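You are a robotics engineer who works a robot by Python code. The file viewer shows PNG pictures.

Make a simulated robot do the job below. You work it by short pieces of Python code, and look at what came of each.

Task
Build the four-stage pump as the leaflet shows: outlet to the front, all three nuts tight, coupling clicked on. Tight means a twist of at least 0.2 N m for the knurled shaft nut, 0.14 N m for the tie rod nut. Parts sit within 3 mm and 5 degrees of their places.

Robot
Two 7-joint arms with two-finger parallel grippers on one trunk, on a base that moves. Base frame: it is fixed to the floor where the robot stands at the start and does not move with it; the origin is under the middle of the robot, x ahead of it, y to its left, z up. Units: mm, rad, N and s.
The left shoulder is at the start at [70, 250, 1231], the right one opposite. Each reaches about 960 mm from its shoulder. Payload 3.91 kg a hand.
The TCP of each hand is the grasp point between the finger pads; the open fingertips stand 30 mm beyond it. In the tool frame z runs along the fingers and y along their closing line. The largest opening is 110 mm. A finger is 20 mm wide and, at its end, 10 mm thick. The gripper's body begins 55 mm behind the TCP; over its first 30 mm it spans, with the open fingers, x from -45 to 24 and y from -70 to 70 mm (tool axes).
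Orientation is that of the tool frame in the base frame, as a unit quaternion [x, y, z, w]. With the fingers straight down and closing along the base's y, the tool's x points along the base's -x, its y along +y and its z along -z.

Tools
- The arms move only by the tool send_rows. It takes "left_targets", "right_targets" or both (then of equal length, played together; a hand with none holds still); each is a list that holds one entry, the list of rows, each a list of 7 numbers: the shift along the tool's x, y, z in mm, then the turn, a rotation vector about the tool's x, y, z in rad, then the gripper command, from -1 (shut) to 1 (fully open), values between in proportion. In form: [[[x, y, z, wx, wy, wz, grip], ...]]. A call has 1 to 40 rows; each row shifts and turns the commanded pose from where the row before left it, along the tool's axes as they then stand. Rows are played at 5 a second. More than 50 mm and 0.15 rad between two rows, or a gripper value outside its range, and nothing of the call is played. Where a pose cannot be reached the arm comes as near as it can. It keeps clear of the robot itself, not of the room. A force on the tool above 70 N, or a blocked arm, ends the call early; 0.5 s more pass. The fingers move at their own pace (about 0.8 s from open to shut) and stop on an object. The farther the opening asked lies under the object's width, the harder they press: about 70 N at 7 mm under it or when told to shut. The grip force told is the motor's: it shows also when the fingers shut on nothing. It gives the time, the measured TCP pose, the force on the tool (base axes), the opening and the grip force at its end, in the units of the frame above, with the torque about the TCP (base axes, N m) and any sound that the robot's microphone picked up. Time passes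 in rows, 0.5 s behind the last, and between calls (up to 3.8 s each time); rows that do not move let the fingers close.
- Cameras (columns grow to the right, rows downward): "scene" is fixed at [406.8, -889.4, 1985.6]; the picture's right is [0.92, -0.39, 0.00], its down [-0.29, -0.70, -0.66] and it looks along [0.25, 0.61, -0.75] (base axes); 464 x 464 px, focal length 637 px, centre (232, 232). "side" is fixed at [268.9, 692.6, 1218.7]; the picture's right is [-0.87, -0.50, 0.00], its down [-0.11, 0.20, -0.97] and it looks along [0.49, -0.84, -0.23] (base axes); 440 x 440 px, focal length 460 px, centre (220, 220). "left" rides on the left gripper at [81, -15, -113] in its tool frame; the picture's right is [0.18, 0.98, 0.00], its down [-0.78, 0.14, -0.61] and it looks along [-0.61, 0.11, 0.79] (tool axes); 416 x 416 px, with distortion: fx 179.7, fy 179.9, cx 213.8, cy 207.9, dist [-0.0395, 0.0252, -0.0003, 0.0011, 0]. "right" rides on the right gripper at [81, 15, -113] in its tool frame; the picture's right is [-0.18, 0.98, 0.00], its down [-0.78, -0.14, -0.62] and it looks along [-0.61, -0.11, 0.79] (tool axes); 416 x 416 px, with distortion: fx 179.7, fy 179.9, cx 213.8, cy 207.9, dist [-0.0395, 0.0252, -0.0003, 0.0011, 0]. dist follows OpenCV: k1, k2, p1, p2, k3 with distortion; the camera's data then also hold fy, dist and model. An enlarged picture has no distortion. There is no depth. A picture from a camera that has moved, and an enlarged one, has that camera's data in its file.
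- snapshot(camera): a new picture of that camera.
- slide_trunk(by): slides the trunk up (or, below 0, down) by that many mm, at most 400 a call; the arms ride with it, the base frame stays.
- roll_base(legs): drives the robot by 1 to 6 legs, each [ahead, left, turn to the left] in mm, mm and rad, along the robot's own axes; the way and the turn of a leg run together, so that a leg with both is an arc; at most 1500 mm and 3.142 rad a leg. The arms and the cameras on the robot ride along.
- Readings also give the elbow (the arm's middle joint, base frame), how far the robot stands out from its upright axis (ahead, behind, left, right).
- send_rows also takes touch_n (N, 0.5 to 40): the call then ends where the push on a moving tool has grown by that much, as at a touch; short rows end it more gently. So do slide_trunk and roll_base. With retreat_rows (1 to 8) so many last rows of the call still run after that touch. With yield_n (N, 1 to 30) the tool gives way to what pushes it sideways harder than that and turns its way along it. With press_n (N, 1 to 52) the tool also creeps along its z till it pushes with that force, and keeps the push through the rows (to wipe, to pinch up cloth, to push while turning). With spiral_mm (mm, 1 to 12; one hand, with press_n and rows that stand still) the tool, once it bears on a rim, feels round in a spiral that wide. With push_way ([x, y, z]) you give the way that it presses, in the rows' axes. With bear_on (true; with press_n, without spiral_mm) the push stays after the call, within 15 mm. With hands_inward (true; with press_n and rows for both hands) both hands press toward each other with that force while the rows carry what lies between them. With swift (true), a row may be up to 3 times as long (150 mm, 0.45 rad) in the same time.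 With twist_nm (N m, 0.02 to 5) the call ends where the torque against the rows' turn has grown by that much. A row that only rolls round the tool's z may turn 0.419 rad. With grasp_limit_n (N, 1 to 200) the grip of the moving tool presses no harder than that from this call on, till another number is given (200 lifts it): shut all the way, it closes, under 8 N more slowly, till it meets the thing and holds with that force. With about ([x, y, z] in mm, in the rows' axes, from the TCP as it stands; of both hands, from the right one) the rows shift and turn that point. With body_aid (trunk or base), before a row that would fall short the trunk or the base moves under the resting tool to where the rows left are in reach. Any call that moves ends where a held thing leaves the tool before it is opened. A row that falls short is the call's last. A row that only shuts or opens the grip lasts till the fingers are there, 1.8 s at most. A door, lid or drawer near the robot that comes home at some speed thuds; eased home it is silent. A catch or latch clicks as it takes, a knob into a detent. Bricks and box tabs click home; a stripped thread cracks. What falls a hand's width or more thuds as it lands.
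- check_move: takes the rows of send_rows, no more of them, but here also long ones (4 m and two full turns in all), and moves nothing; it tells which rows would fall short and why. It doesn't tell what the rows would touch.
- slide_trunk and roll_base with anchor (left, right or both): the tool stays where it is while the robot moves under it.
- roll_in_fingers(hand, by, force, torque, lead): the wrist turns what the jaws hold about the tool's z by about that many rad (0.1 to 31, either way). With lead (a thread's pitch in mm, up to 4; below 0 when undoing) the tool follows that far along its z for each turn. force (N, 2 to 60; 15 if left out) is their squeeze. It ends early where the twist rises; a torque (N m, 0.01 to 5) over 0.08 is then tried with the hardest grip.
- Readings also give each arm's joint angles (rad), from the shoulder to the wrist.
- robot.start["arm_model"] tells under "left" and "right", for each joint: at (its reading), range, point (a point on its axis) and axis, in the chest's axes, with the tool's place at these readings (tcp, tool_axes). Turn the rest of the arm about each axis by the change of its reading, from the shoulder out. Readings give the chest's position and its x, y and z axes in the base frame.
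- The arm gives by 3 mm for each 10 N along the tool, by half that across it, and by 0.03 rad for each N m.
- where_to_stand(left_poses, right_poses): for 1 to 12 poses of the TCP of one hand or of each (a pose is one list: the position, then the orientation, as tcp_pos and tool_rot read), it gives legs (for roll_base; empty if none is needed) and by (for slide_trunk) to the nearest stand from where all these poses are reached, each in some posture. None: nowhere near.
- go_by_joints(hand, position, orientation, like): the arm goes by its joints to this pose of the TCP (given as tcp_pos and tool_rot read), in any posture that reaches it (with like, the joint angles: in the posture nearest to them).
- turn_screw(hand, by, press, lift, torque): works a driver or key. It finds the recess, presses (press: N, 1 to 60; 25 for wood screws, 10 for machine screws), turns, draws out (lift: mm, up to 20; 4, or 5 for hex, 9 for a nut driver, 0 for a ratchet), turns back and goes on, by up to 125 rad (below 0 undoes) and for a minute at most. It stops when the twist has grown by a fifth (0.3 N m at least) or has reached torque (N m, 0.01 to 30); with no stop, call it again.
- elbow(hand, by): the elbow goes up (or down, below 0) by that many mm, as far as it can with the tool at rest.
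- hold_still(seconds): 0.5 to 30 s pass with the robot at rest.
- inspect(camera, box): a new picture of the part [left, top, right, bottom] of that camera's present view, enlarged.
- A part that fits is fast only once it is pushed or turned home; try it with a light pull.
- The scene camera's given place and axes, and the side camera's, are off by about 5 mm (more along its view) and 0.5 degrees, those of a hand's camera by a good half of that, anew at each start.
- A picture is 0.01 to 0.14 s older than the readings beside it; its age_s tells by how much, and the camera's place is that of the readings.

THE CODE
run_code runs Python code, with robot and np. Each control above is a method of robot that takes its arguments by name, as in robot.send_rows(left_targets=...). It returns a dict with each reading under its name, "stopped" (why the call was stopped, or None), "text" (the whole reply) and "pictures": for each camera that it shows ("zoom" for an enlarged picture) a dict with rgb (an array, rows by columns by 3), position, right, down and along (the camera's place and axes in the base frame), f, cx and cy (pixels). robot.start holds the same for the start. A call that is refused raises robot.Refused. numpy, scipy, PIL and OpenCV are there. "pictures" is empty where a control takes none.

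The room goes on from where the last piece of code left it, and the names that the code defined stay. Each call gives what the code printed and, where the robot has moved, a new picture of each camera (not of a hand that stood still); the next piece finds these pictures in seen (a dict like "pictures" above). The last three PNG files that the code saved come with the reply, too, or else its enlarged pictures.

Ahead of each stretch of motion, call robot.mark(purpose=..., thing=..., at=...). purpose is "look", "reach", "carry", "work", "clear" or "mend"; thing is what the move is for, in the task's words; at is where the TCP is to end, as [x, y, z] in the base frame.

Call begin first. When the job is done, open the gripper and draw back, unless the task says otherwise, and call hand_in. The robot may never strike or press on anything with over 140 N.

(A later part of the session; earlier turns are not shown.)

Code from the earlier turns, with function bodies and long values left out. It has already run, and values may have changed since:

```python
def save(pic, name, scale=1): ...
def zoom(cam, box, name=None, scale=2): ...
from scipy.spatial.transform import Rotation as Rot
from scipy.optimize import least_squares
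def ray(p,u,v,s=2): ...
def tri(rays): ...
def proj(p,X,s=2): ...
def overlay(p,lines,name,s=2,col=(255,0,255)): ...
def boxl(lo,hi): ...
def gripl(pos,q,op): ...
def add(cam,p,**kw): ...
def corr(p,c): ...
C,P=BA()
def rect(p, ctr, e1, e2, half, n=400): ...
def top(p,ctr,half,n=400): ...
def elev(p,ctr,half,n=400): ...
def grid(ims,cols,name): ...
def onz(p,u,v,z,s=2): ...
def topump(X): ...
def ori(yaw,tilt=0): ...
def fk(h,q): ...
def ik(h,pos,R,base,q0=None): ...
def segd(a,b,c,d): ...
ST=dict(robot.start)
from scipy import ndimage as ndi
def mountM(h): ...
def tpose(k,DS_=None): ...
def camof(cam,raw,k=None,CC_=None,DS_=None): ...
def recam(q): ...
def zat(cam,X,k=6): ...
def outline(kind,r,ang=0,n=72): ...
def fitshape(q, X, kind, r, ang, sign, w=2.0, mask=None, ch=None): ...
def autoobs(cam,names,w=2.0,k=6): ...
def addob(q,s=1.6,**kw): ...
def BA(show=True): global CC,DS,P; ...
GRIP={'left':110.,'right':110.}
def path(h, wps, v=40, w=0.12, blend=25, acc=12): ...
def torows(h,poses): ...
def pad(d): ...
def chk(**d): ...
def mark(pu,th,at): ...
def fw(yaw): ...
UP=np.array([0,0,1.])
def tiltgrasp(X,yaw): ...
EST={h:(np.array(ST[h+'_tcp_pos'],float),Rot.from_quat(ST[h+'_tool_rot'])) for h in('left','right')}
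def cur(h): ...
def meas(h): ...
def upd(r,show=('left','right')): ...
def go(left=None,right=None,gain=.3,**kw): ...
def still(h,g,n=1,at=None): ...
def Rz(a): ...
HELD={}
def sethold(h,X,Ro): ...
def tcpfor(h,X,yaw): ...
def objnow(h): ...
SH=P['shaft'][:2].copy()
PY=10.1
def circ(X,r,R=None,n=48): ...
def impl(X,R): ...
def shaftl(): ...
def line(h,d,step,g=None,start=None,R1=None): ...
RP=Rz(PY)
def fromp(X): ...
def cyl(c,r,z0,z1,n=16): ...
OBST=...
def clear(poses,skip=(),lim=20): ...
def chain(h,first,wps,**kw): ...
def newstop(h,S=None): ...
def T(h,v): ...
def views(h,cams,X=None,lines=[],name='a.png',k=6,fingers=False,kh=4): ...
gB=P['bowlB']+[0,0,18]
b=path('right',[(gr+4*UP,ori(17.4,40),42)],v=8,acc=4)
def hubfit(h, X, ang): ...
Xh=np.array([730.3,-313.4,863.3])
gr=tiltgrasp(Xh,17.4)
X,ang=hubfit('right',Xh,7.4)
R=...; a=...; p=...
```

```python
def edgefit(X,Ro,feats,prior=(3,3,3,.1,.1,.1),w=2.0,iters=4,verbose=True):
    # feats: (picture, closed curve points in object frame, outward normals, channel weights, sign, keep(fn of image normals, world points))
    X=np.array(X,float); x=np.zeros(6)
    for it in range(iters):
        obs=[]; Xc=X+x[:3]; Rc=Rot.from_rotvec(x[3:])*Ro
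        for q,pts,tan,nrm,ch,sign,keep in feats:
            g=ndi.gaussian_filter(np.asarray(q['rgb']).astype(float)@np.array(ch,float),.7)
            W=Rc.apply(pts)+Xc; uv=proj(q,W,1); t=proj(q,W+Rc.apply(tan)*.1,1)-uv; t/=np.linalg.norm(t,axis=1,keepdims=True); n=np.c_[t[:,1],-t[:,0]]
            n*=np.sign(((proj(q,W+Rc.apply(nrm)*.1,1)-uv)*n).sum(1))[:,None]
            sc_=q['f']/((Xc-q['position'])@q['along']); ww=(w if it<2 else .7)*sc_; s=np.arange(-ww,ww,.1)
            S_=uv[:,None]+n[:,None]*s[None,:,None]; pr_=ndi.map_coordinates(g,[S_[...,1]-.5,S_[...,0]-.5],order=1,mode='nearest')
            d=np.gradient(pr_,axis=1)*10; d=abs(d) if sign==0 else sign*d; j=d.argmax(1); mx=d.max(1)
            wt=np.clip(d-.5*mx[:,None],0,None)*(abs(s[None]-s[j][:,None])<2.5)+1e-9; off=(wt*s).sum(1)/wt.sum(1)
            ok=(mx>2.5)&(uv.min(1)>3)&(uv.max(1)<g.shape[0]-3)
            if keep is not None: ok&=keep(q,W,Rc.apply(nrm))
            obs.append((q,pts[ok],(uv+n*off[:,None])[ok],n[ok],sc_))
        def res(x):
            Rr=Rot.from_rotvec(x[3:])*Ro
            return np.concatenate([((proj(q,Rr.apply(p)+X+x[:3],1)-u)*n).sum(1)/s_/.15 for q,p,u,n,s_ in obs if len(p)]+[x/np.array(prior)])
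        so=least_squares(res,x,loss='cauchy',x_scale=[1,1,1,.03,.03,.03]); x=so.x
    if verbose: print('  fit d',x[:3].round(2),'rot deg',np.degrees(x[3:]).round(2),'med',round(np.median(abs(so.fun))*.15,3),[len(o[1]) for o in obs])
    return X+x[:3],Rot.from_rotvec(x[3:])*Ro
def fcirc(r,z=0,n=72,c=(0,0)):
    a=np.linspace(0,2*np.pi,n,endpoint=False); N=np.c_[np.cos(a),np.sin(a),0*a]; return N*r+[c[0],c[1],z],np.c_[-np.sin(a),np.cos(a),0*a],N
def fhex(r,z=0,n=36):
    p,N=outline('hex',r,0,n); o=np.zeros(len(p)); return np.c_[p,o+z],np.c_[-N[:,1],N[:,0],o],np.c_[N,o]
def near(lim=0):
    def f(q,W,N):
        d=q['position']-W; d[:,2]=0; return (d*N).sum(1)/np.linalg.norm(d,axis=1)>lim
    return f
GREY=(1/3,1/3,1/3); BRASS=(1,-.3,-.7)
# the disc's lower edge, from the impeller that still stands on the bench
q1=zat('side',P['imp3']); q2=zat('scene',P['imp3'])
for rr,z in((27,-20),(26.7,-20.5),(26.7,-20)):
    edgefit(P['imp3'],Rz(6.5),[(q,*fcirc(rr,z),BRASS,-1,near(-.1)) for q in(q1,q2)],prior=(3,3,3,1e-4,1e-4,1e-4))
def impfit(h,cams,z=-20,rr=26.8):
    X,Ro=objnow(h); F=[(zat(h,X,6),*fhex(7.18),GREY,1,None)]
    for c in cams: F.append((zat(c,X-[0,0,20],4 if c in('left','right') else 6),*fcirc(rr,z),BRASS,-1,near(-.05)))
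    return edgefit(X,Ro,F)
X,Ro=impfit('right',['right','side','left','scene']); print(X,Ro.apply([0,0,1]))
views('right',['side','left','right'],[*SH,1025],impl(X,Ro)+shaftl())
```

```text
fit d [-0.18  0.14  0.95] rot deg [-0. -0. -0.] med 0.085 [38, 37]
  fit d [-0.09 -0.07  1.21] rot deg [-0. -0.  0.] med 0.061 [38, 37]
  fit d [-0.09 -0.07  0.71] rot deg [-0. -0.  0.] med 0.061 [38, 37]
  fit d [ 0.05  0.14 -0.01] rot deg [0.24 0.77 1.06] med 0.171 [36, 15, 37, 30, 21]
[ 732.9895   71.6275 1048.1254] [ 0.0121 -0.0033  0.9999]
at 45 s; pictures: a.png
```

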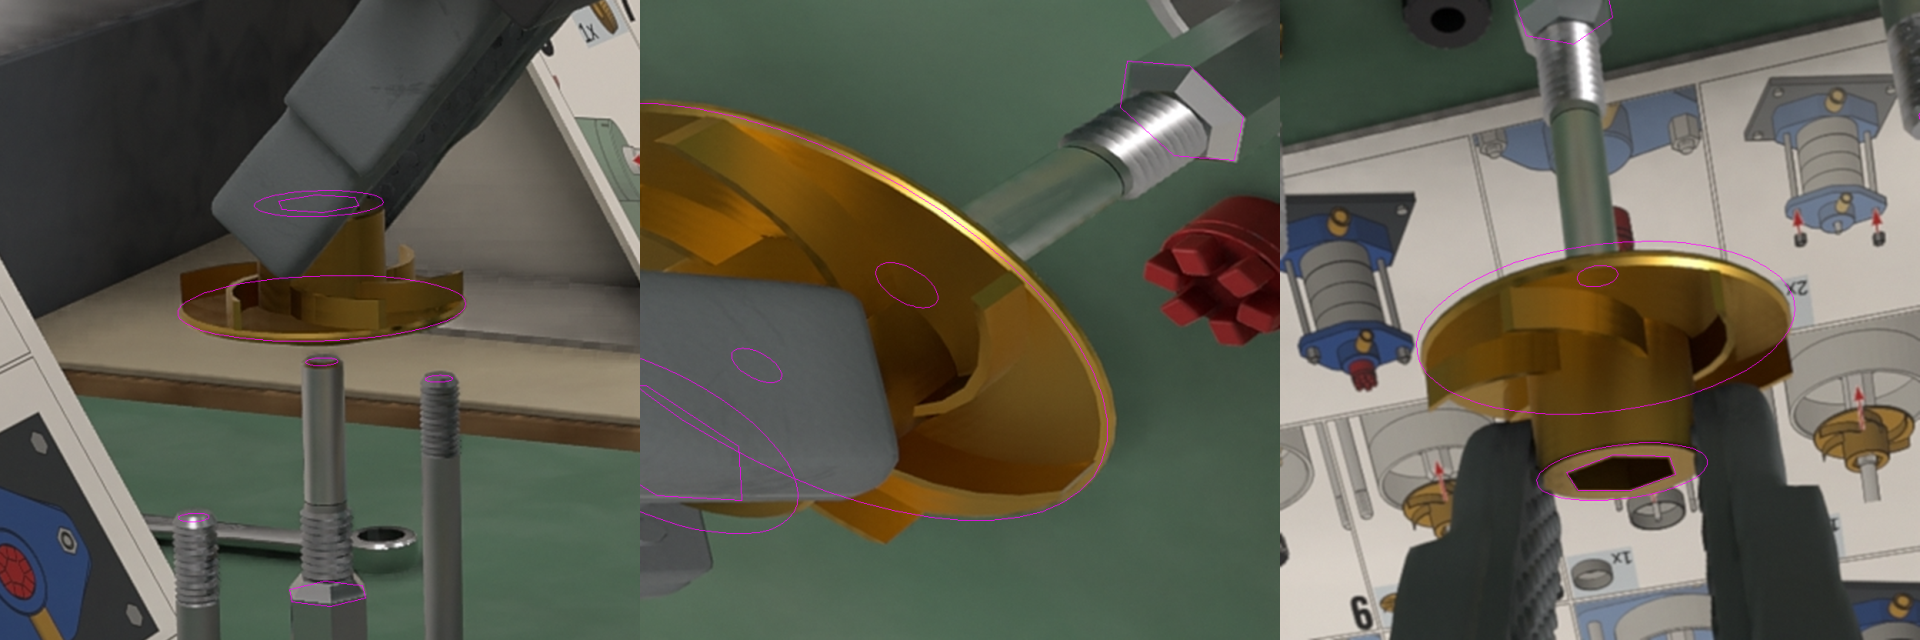

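```python
sethold('right',X,Ro)
pt,Rt=tcpfor('right',[SH[0],SH[1]-.4,1043],PY+.5); p,R=cur('right')
a=line('right',pt-p,6,R1=Rt); a+=line('right',[0,0,-112],5,start=a[-1]); a+=line('right',[0,0,-8],1.6,start=a[-1])
OBST['stack']=cyl(SH,35.5,876,926.7,48); c=clear([(x,Q,22) for x,Q,g in a])
mark('carry','impeller',a[-1][0])
r=go(right=a,touch_n=5)
X,Ro=objnow('right'); print(X)
views('right',['side','left','right'],X,impl(X,Ro)[:1])
```

```text
held [ 2.4   0.11 23.34]
clearance {'shaft': (2.4, 13), 'stack': (6.0, 28)}
t 50.7 stopped: stopped in row 28 (right hand): the force on the tool changed by as much as was asked; the commanded pose now lies on the row's line, as far along as the tool got
  right [718.5, 68.5, 947.7] F [1.3, 0.6, 0.4] M [0.03, -0.04, -0.01] op 21.4 42.2
  extra {'stopped in row 28 (right hand)': "the force on the tool changed by as much as was asked; the commanded pose now lies on the row's line, as far along as the tool got"}
  miss right [-1.54 -0.55  5.46] [ 0.12 -0.18  0.07] rows 29 q [1.274, 0.227, -1.653, 1.897, -2.611, 1.515, -1.578]
[731.7677  70.6428 928.4703]
at 51 s; pictures: scene, right, side, a.png
```

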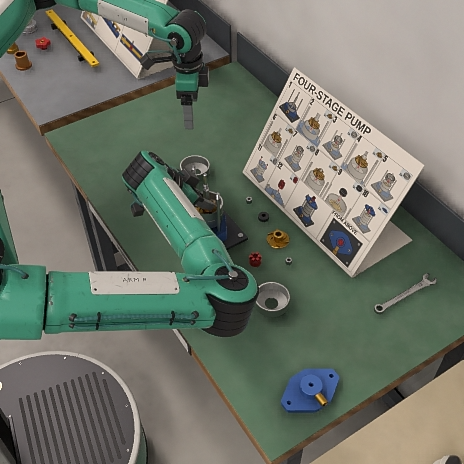

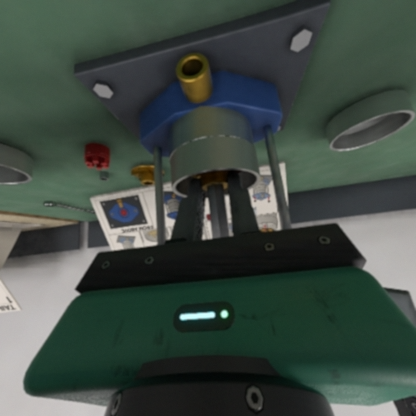

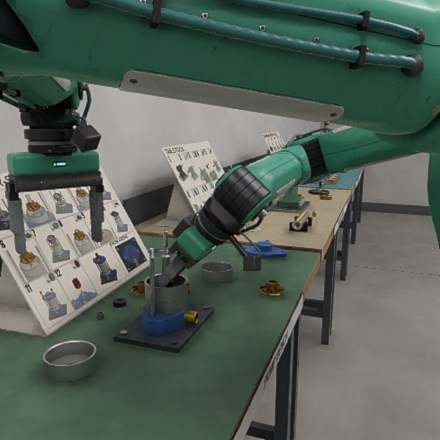

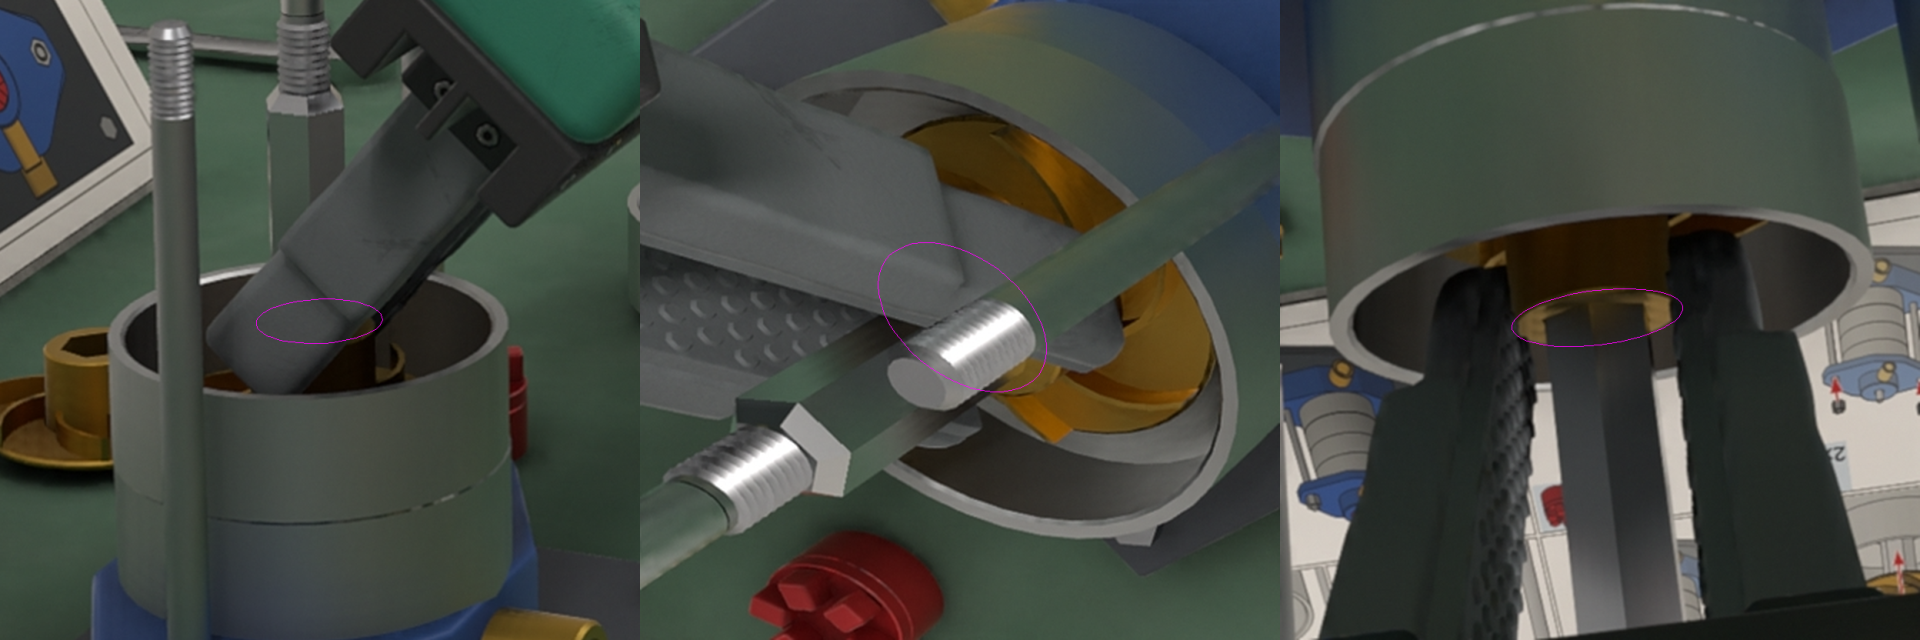

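```python
p,R=cur('right'); g3=P['imp3']+[0,0,20]
mark('clear','impeller',p+R.apply([0,0,-75]))
r=go(right=still('right',34))
p,R=cur('right')
b=path('right',[(p+R.apply([0,0,-75]),None,34),([635,-140,970],ori(6.5,0),42),(g3+[0,0,45],None,42),(g3+[0,0,14],None,42)],v=34,w=.13,blend=30,acc=11)
a=path('left',[(gB+[0,0,18],ori(-25),94)],v=20,acc=7)
c=min(clear(a),clear(b)); t=chk(left=a,right=b)
if c>2 and t.startswith('every'):
    mark('reach','stage bowl',gB)
    r=go(left=a,right=b)
    q=zat('left',P['bowlB'],2.5); f=fitshape(q,P['bowlB'],'circ',38,0,-1); print(f[:4],cur('left')[0])
    hubfit('right',P['imp3'],6.5); print(cur('right')[0])
    views('left',['scene','side'],[*SH,927],impl(np.array([*SH,926]),RP)+[circ([*SH,926.5],38)])
```

```text
t 51.2 stopped: None
  right [718.6, 67.7, 946.8] F [-0.2, -0.4, 1.3] M [0.0, 0.03, -0.02] op 34.4 0.0
  extra {'left_mean force': [-0.02, -0.36, 0.01], 'right_mean force': [0.15, -0.16, 0.32]}
  miss right [ 0.1 -0.8 -0.9] [-0.08  0.08  0.12] rows 1 q [1.274, 0.229, -1.653, 1.897, -2.611, 1.515, -1.578]
clearance {'bowlB': (10.8, 10)}
clearance {'shaft': (8.0, 0), 'rodL': (19.3, 0), 'rodR': (18.3, 0), 'stack': (5.4, 0), 'imp3': (9.9, 13)}
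check: every row is in reach
t 55.0 stopped: None
  left [772.7, 262.2, 903.3] F [-0.2, -0.2, 0.3] M [0.02, -0.02, -0.03] op 94.4 0.1
  right [632.2, -170.8, 897.4] F [-0.6, -0.4, 0.2] M [0.01, -0.01, 0.03] op 41.4 0.0
  miss left [ 0.29 -0.3   0.22] [ 0.22 -0.05 -0.18] rows 14 q [1.573, 0.789, -1.925, 1.676, -1.611, 1.218, -2.686]
  miss right [-1.23  1.51 -0.15] [ 0.11  0.01 -0.08] rows 14 q [1.154, 0.796, -1.487, 2.093, -1.936, 1.525, -1.962]
(array([771.85  , 262.1864, 867.0754]), np.float64(37.61923113972153), np.float64(0.0), 0.033293723086642496) [772.4956 262.409  903.1428]
  hub [ 632.56 -173.79  863.55] 7.132 6.5 0.008 -> [ 633.22 -173.83  862.4 ]
  hub [ 633.22 -173.83  862.4 ] 7.19 6.5 0.007 -> [ 633.22 -173.83  862.4 ]
[ 633.0612 -171.8565  897.5039]
at 55 s; pictures: scene, right, left, side, a.png
```

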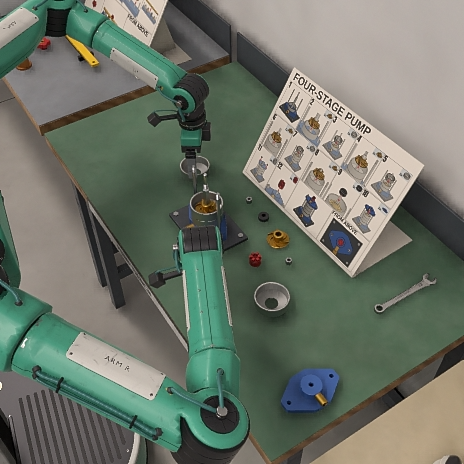

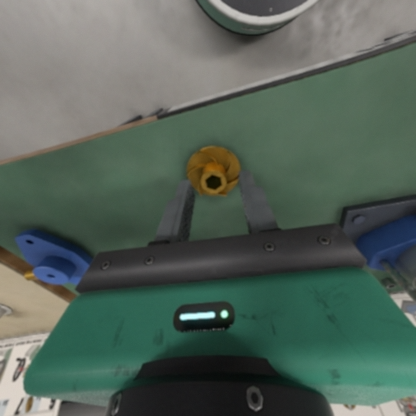

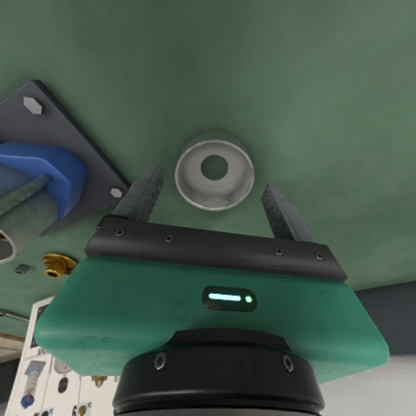

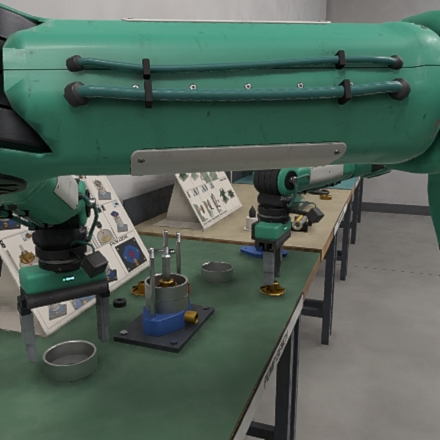

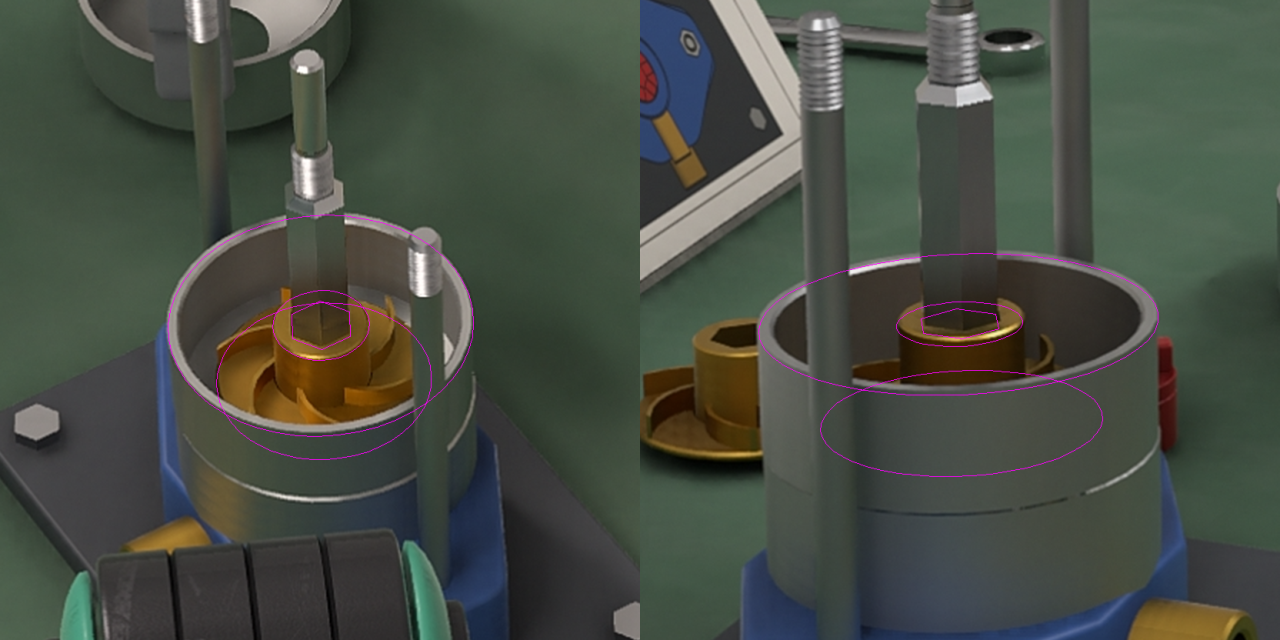

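```python
def pickbowl(h,name,Xb,yaw,off=18):
    p,R=cur(h); a=line(h,np.array(Xb)+[0,0,off]-p,7,g=90,R1=ori(yaw)); a+=still(h,0,1,a[-1])
    go(**{h:a},grasp_limit_n=40)
    q=zat(h,Xb,2.5); f=fitshape(q,Xb,'circ',38,0,-1); print(f[:4])
    assert 72<ST[h+'_opening']<77
    sethold(h,f[0],Rz(yaw)); OBST.pop(name,None)
pickbowl('left','bowlB',f[0]+[.3,0,0],-25)
p,R=cur('left'); pt,Rt=tcpfor('left',[SH[0]+.1,SH[1]-.5,959],-25)
a=path('left',[(p+[0,0,60],None,0),([p[0]-5,p[1]-30,1085],Rt,0),([pt[0],pt[1],1090],None,0),(pt,None,0)],v=30,blend=22,acc=7)
def objclear(h,poses,r,z0,z1,hole=0,skip=()):
    v,Q=HELD[h]; out={}
    for i,(p,R,g) in enumerate(poses):
        X=p+R.apply(v)
        for n,pts in OBST.items():
            if n in skip: continue
            d=pts-X; rr=np.hypot(d[:,0],d[:,1]); dr=np.maximum(0,np.maximum(rr-r,hole-rr)); dz=np.maximum(0,np.maximum(z0-d[:,2],d[:,2]-z1)); m=np.hypot(dr,dz).min()
            if m<out.get(n,(20,))[0]: out[n]=(round(float(m),1),i)
    print('part clearance',out); return min([v[0] for v in out.values()]+[20])
c=objclear('left',a,38,-28,0,16); clear([(x,Q,76) for x,Q,g in a]); t=chk(left=a); mark('carry','stage bowl',pt)
if t.startswith('every') and c>3:
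    r=go(left=a); print(objnow('left')[0])
    grid([elev(zat(c,[*SH,935]),[*SH,935],45,900) for c in('scene','side')],2,'b.png')
```

```text
t 57.1 stopped: None
  left [773.8, 261.8, 885.2] F [0.1, 0.0, -0.5] M [0.0, -0.05, 0.03] op 74.6 34.1
  miss left [ 1.65 -0.39  0.12] [-0.06  0.25 -0.18] rows 4 q [1.543, 0.778, -1.929, 1.656, -1.625, 1.197, -2.691]
(array([772.2978, 262.2848, 867.0754]), np.float64(37.53196876443832), np.float64(0.0), 0.040542499530821445)
held [ 0.39  0.06 18.04]
part clearance {'shaft': (7.4, 19), 'rodL': (10.4, 15), 'rodR': (9.4, 19), 'stack': (4.3, 19)}
clearance {'rodL': (14.7, 17), 'rodR': (13.3, 19), 'shaft': (14.5, 19)}
check: every row is in reach
t 61.5 stopped: None
  left [733.3, 71.7, 978.6] F [-0.3, -0.9, -2.1] M [-0.01, 0.03, 0.01] op 74.5 41.5
  miss left [-0.44  0.84  1.56] [ 0.02 -0.07 -0.13] rows 20 q [1.67, 0.456, -1.859, 1.754, -1.529, 1.312, -2.3]
[733.2696  71.3308 959.4687]
at 62 s; pictures: scene, left, side, b.png
```

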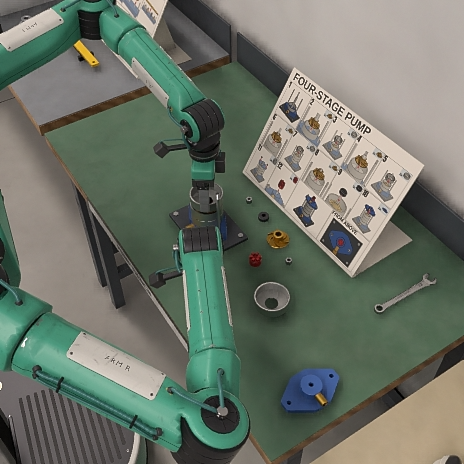

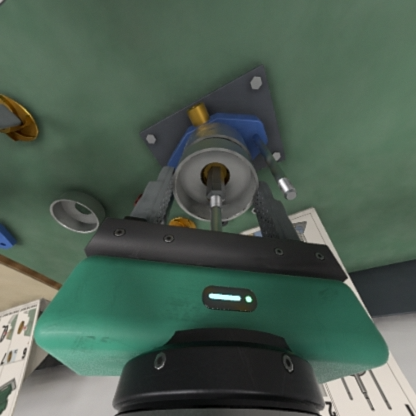

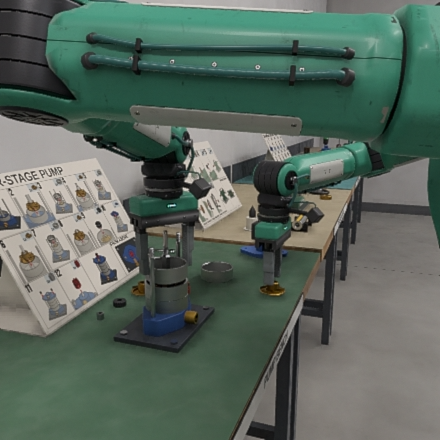

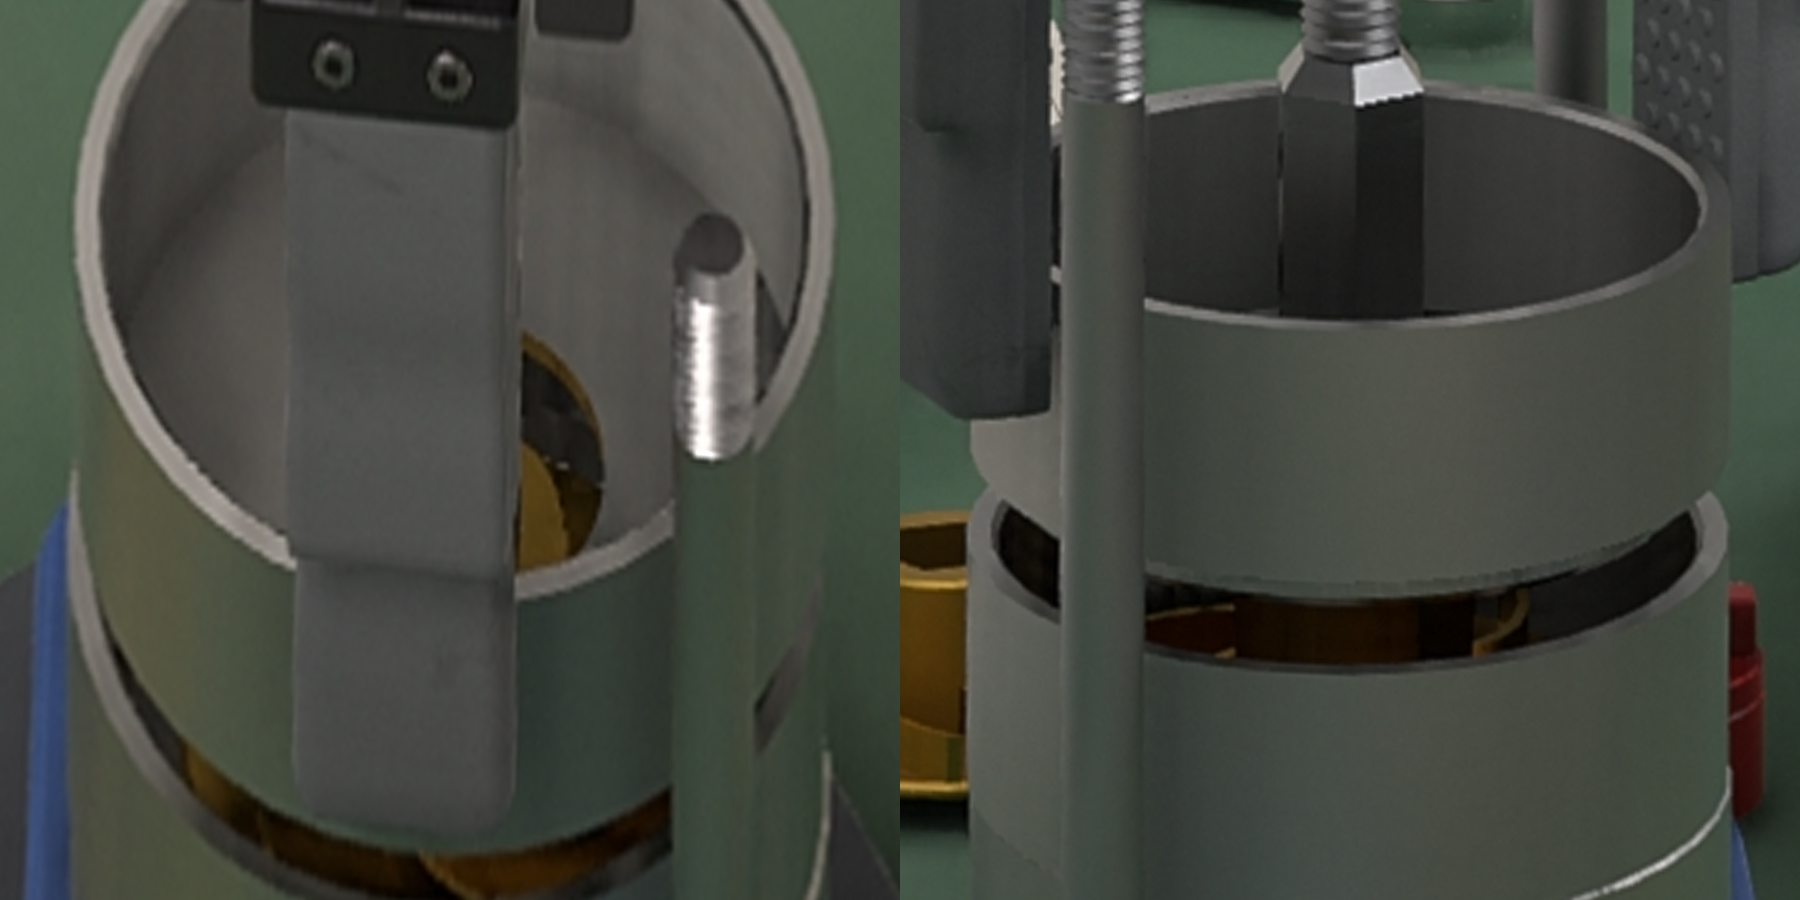

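```python
a=line('left',[-.3,.8,-3],4); a+=line('left',[0,0,-9],1.5,start=a[-1])
r=go(left=a,touch_n=8); print(objnow('left')[0])
grid([elev(zat(c,[*SH,935]),[*SH,935],45,700) for c in('scene','side')],2,'b.png')
```

```text
t 63.8 stopped: stopped in row 7 (left hand): the force on the tool changed by as much as was asked; the commanded pose now lies on the row's line, as far along as the tool got
  left [733.8, 70.5, 969.4] F [0.3, -0.3, 0.5] M [0.0, -0.04, -0.02] op 74.5 41.4
  extra {'stopped in row 7 (left hand)': "the force on the tool changed by as much as was asked; the commanded pose now lies on the row's line, as far along as the tool got"}
  miss left [ 0.49 -1.41  3.89] [-0.1  -0.03 -0.09] rows 7 q [1.658, 0.454, -1.864, 1.749, -1.541, 1.304, -2.302]
[733.4626  70.7071 951.3624]
at 64 s; pictures: scene, left, side, b.png
```

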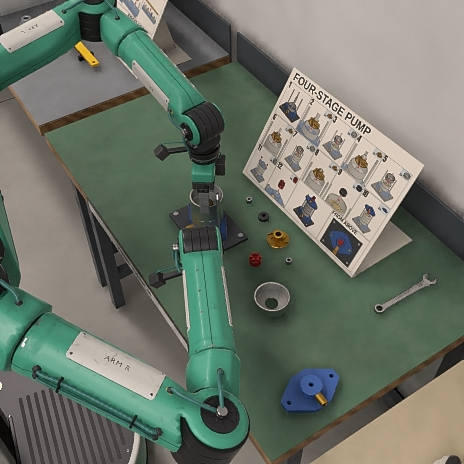

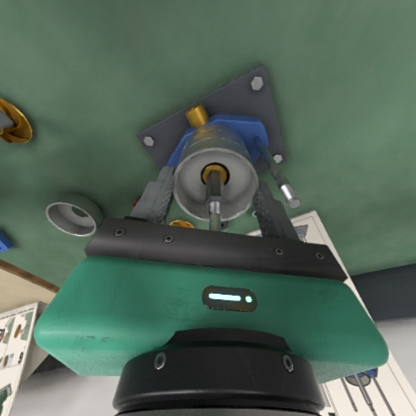

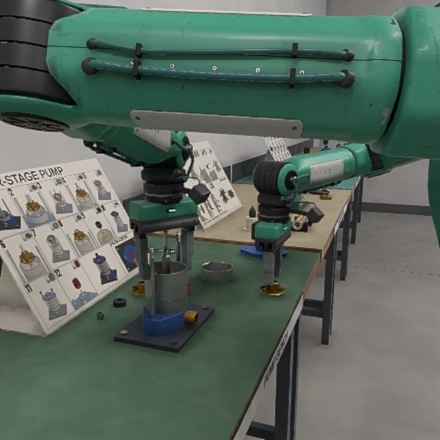

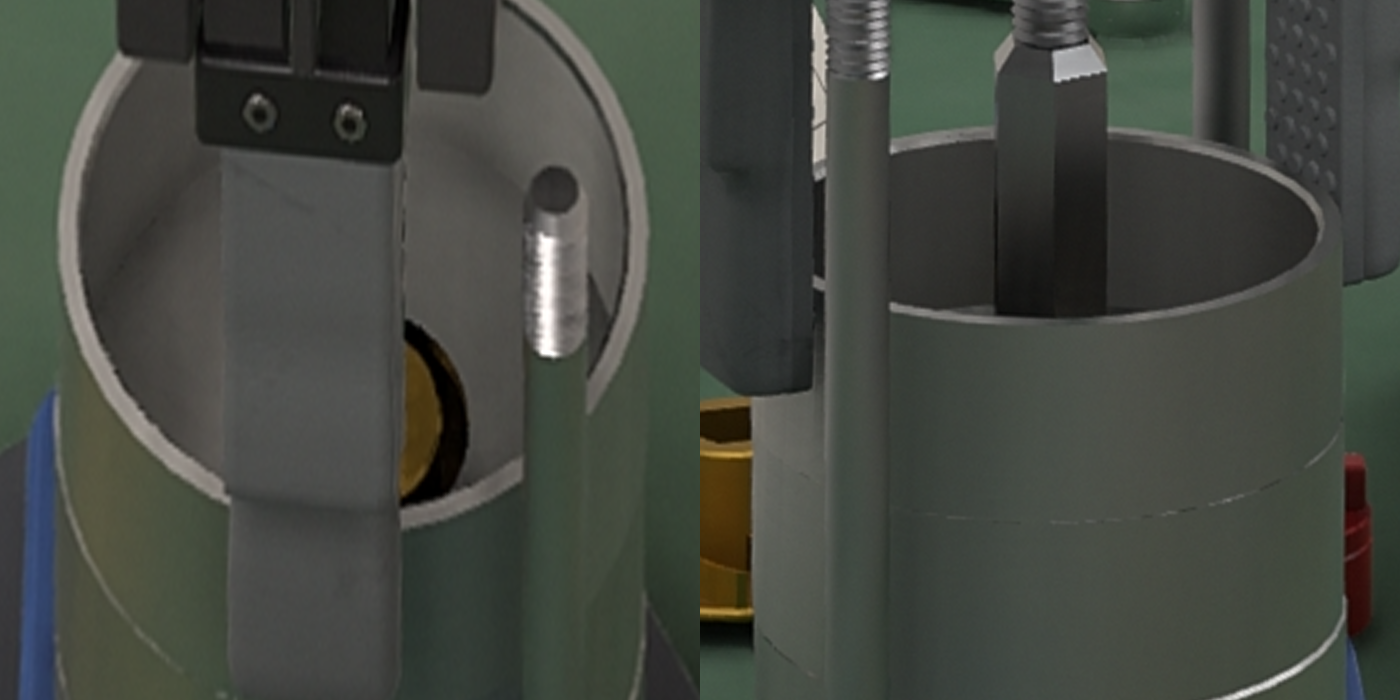

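```python
OBST['stack']=cyl(SH,37,876,951.5,48)
mark('clear','stage bowl',[780,262,1065])
r=go(left=still('left',86))
p,R=cur('left')
a=path('left',[([p[0],p[1],1072],None,86),([780,262,1065],ori(-25),46)],v=30,blend=30,acc=10)
X,ang=hubfit('right',P['imp3'],6.5); assert np.linalg.norm(X-P['imp3'])<4
Xh=np.array([632.8,-173.7,863.3]); g3=Xh+[0,0,20]
b=line('right',g3-cur('right')[0],3,g=38,R1=ori(6.5))
c=clear(a[1:]); t=chk(left=a,right=b)
mark('reach','impeller',g3)
r=go(left=a,right=b)
r=go(right=still('right',0),grasp_limit_n=45)
q=zat('right',Xh); f=fitshape(q,Xh,'hex',7.2,6.5,1); print(f[:4])
assert 19.5<ST['right_opening']<25
sethold('right',f[0],Rz(f[2])); del OBST['imp3']
p,R=cur('right'); pt,Rt=tcpfor('right',[*SH,1048],PY)
a=path('right',[(p+[0,0,70],None,0),([690,-50,pt[2]+12],Rt,0),(pt+[0,0,12],None,0),(pt,None,0)],v=38,blend=50,acc=11)
c=min(clear(a),objclear('right',a,27,-25,0,7)); t=chk(right=a); mark('carry','impeller',pt)
if t.startswith('every') and c>4:
    r=go(right=a)
    print(objnow('right')[0]); X,Ro=impfit('right',['side','left','scene'],-19.5); print(X,Ro.apply([0,0,1]))
    views('right',['side','left','right'],[*SH,1025],impl(X,Ro)+shaftl())
```

```text
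t 64.3 stopped: None
  left [734.0, 70.4, 969.6] F [0.1, 0.0, -0.1] M [0.0, -0.01, -0.01] op 85.6 0.0
  extra {'left_mean force': [-0.39, 0.25, -0.26], 'right_mean force': [-0.05, -0.11, -0.33]}
  miss left [ 0.2 -0.1  0.2] [-0.04  0.09 -0.06] rows 1 q [1.656, 0.454, -1.864, 1.747, -1.539, 1.304, -2.302]
  hub [ 632.44 -173.17  863.55] 7.131 6.5 0.009 -> [ 633.12 -173.21  862.36]
  hub [ 633.12 -173.21  862.36] 7.19 6.5 0.009 -> [ 633.12 -173.21  862.37]
clearance {'rodL': (15.1, 0), 'rodR': (13.2, 0), 'stack': (17.0, 0)}
check: every row is in reach
t 67.5 stopped: None
  left [778.7, 264.0, 1065.8] F [-0.7, 0.4, 0.1] M [0.0, -0.01, 0.01] op 47.7 0.1
  right [632.9, -174.0, 883.2] F [0.2, -0.5, 0.3] M [0.01, 0.04, 0.0] op 38.2 0.1
  miss left [-1.3  2.   0.8] [-0.22  0.05  0.04] rows 13 q [1.796, 0.827, -1.817, 1.714, -1.431, 1.468, -2.716]
  miss right [ 0.1 -0.3 -0.1] [ 0.11  0.12 -0.08] rows 13 q [1.131, 0.798, -1.503, 2.077, -1.962, 1.499, -1.972]
t 68.4 stopped: None
  right [633.1, -173.9, 883.6] F [0.3, -1.0, 1.8] M [0.0, 0.01, -0.02] op 21.6 40.8
  extra {'left_mean force': [-0.01, -0.08, 0.39], 'right_mean force': [0.06, -0.07, 0.38]}
  miss right [ 0.27 -0.11  0.33] [0.08 0.08 0.06] rows 1 q [1.131, 0.796, -1.501, 2.075, -1.958, 1.503, -1.974]
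(array([ 632.556 , -173.9164,  863.3   ]), np.float64(7.111103521731953), np.float64(6.49507329329881), 0.00864260690065611)
held [ 0.34 -0.07 20.07]
clearance {}
part clearance {'shaft': (6.3, 13)}
check: every row is in reach
t 72.3 stopped: None
  right [733.3, 70.9, 1068.0] F [0.5, 0.7, -1.3] M [0.0, 0.03, 0.0] op 21.6 40.3
  miss right [-0.34 -0.79 -0.07] [ 0.18 -0.04  0.11] rows 14 q [1.517, 0.143, -1.428, 1.529, -1.634, 1.698, -1.939]
[ 733.1968   71.3583 1047.9791]
  fit d [ 0.41  0.03 -0.23] rot deg [0.7  0.97 2.51] med 0.123 [35, 36, 28, 16]
[ 733.6103   71.3856 1047.7458] [ 0.0169 -0.0128  0.9998]
at 72 s; pictures: scene, right, left, side, a.png
```

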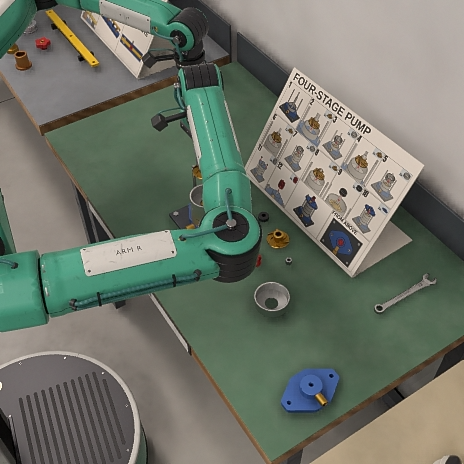

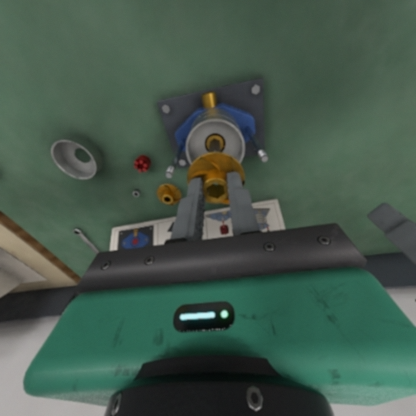

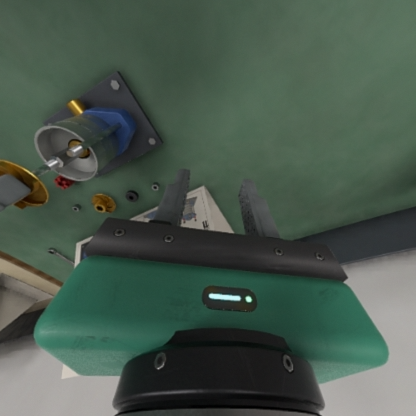

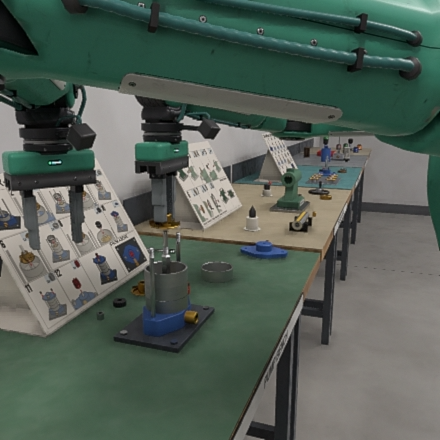

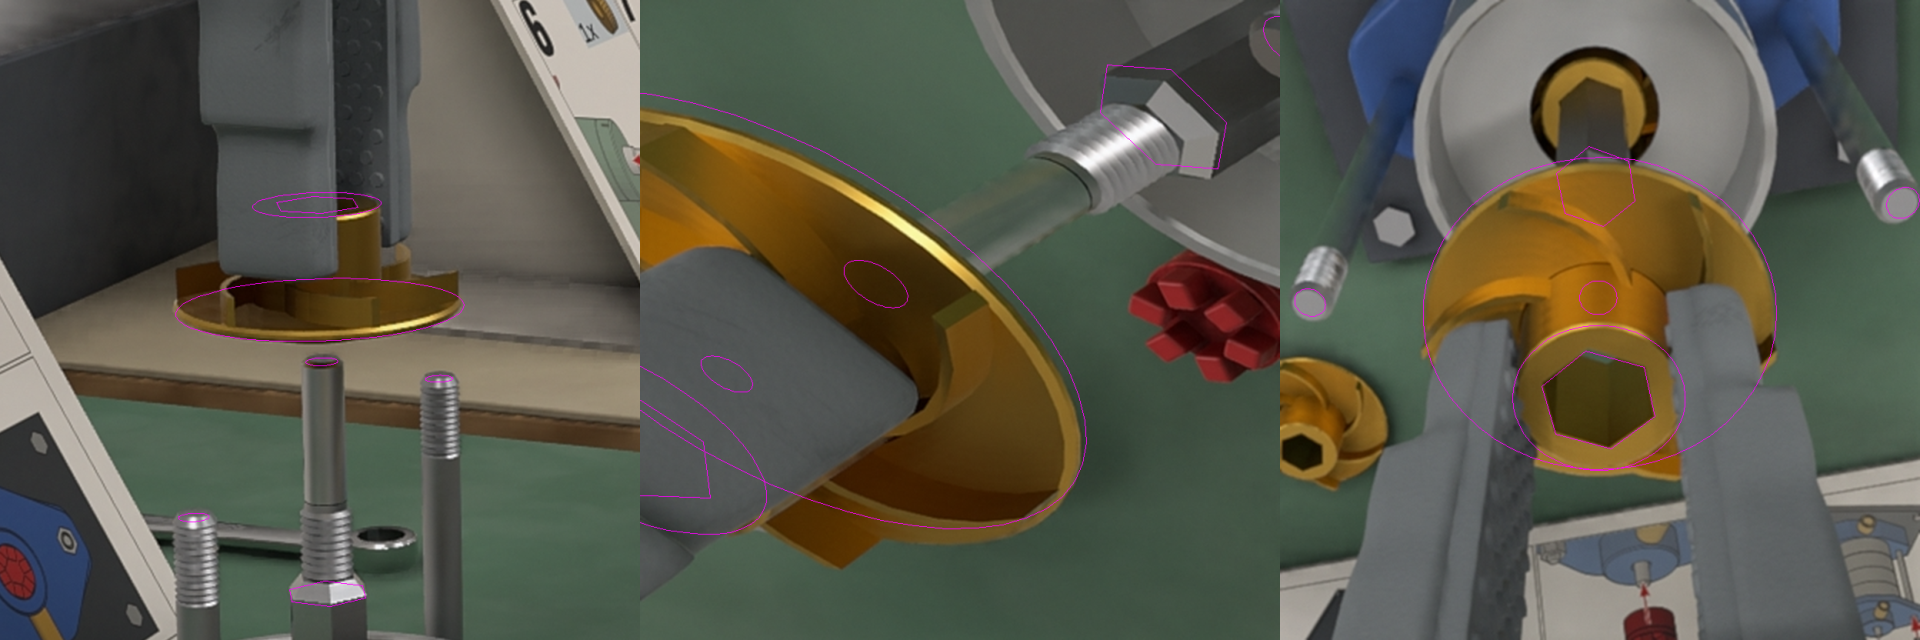

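```python
X,Ro=objnow('right'); f=fitshape(zat('right',X),X,'hex',7.15,PY,1); print(X,f[:4])
p,R=cur('right')
a=line('right',[-.8,0,-5],6,R1=Rz(PY-f[2])*R); a+=line('right',[0,0,-87],5,start=a[-1]); a+=line('right',[0,0,-9],1.5,start=a[-1])
mark('carry','impeller',a[-1][0])
if abs(f[2]-PY)<5:
    r=go(right=a,touch_n=5)
    X,Ro=objnow('right'); print(X)
    views('right',['side','right'],X,impl(X,Ro)[:1])
```

```text
[ 733.1968   71.3583 1047.9791] (array([ 733.1927,   71.3803, 1047.9791]), np.float64(7.128735611412156), np.float64(10.059693966100795), 0.01344277740253066)
t 77.9 stopped: stopped in row 25 (right hand): the force on the tool changed by as much as was asked; the commanded pose now lies on the row's line, as far along as the tool got
  right [731.5, 70.4, 971.9] F [0.7, -2.0, -0.2] M [-0.03, -0.02, -0.01] op 21.6 40.2
  extra {'stopped in row 25 (right hand)': "the force on the tool changed by as much as was asked; the commanded pose now lies on the row's line, as far along as the tool got"}
  miss right [-1.24 -1.06  4.85] [-0.22 -0.06 -0.08] rows 25 q [1.4, 0.145, -1.527, 1.517, -1.747, 1.58, -1.951]
[731.1629  70.2798 951.8308]
at 78 s; pictures: scene, right, side, a.png
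```

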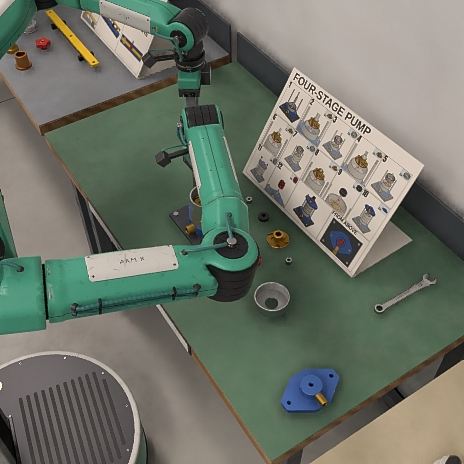

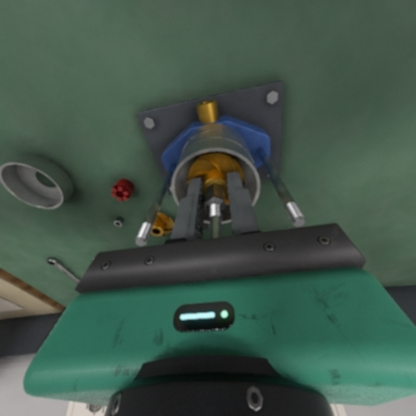

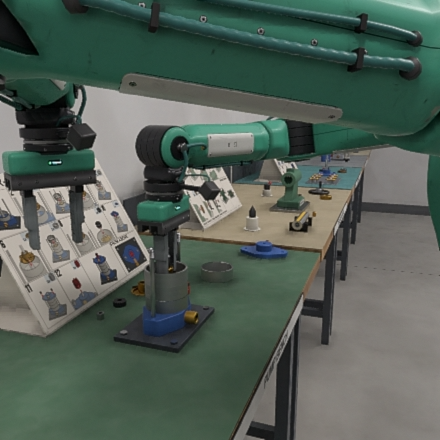

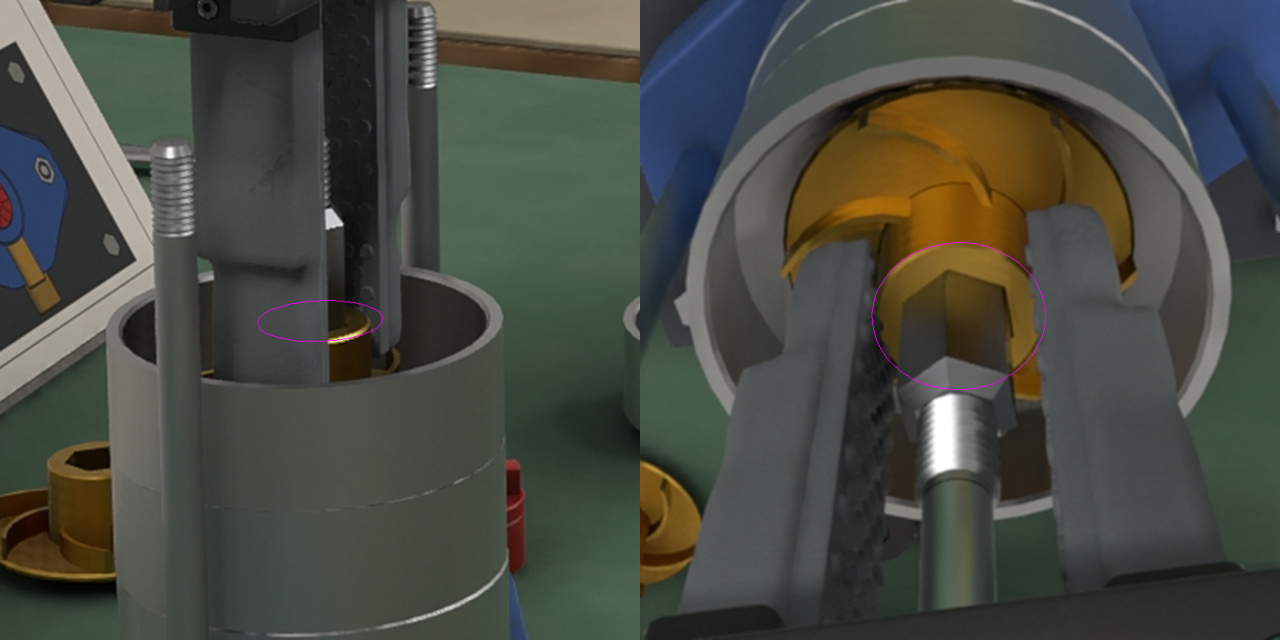

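```python
def go(left=None,right=None,gain=.3,**kw):
    d=pad({h:v for h,v in(('left',left),('right',right)) if v}); p0={h:cur(h) for h in d}
    r=robot.send_rows(**{h+'_targets':[torows(h,v)] for h,v in d.items()},**kw); upd(r,list(d))
    for h,v in d.items():
        GRIP[h]=v[-1][2]; p,R=meas(h); pc,Rc=v[-1][:2]
        if r['stopped']:
            pts=np.array([p0[h][0]]+[x[0] for x in v]); Rs=[p0[h][1]]+[x[1] for x in v]; tt=np.linspace(0,len(v),len(v)*40+1); D=np.array([np.interp(tt,np.arange(len(pts)),pts[:,j]) for j in range(3)]).T
            j=np.linalg.norm(D-p,axis=1).argmin(); pc=D[j]; Rc=Rs[int(round(tt[j]))]
        e=p-pc; w=(R*Rc.inv()).as_rotvec()
        print('  miss',h,e.round(2),np.degrees(w).round(2),'rows',len(v),'q',ST[h+'_joint angles'])
        g=1 if (np.linalg.norm(e)>3.5 or 'press_n' in kw or 'yield_n' in kw) else gain; gw=1 if np.linalg.norm(w)>.02 else gain
        EST[h]=(pc+g*e,Rot.from_rotvec(gw*w)*Rc)
    return r
def upd(r,show=('left','right')):
    ST.update({k:v for k,v in r.items() if k not in('pictures',)})
    print('t',r.get('t'),'stopped:',r['stopped'])
    for h in show: print(' ',h,ST[h+'_tcp_pos'],'F',ST[h+'_ft_force'],'M',ST[h+'_moment'],'op',ST[h+'_opening'],ST[h+'_grasp_force'])
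    extra={k:v for k,v in r.items() if k not in robot.start and 'allow a turn' not in k and not k.startswith('stopped')}
    if extra: print('  extra',extra)
    return r
mark('clear','impeller',cur('right')[0]+[0,0,95])
r=go(right=still('right',33))
p,R=cur('right'); gC=P['bowlC']+[0,0,18]
a=path('right',[([p[0],p[1],1074],None,33),([765,-90,1066],ori(-12),70),(gC+[0,0,75],ori(-25),94),(gC+[0,0,18],None,94)],v=34,blend=30,acc=10)
c=clear(a); t=chk(right=a); mark('reach','stage bowl',gC)
if t.startswith('every') and c>3:
    r=go(right=a)
    q=zat('right',P['bowlC'],2.5); f=fitshape(q,P['bowlC'],'circ',38,0,-1,w=3); print(f[:4],cur('right')[0])
    views('left',['scene','side'],[*SH,951],impl(np.array([*SH,951.5]),RP)[:1]+[circ([*SH,951.5],38)])
```

```text
t 78.5 stopped: None
  right [730.7, 71.6, 972.5] F [0.7, -0.4, 0.0] M [0.0, -0.01, 0.01] op 33.3 0.1
  extra {'left_mean force': [-0.03, -0.29, -0.36], 'right_mean force': [0.28, -0.47, -0.01]}
  miss right [-0.8  1.2  0.6] [-0.28  0.06 -0.05] rows 1 q [1.4, 0.145, -1.529, 1.518, -1.747, 1.58, -1.95]
clearance {'shaft': (8.1, 1), 'rodL': (16.9, 1), 'rodR': (15.9, 0), 'stack': (7.4, 0), 'bowlC': (10.8, 16)}
check: every row is in reach
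t 82.4 stopped: None
  right [780.6, -188.3, 902.6] F [-0.2, 0.1, -0.4] M [-0.02, -0.01, 0.01] op 94.3 0.1
  miss right [-0.32  0.61 -0.48] [ 0.11 -0.02  0.18] rows 17 q [1.274, 0.665, -1.503, 1.632, -1.812, 1.464, -1.738]
(array([ 780.6221, -190.5815,  867.0765]), np.float64(37.85619785285449), np.float64(0.0), 0.050107866613811544) [ 780.8273 -188.7273  902.9335]
at 82 s; pictures: scene, right, side, a.png
```

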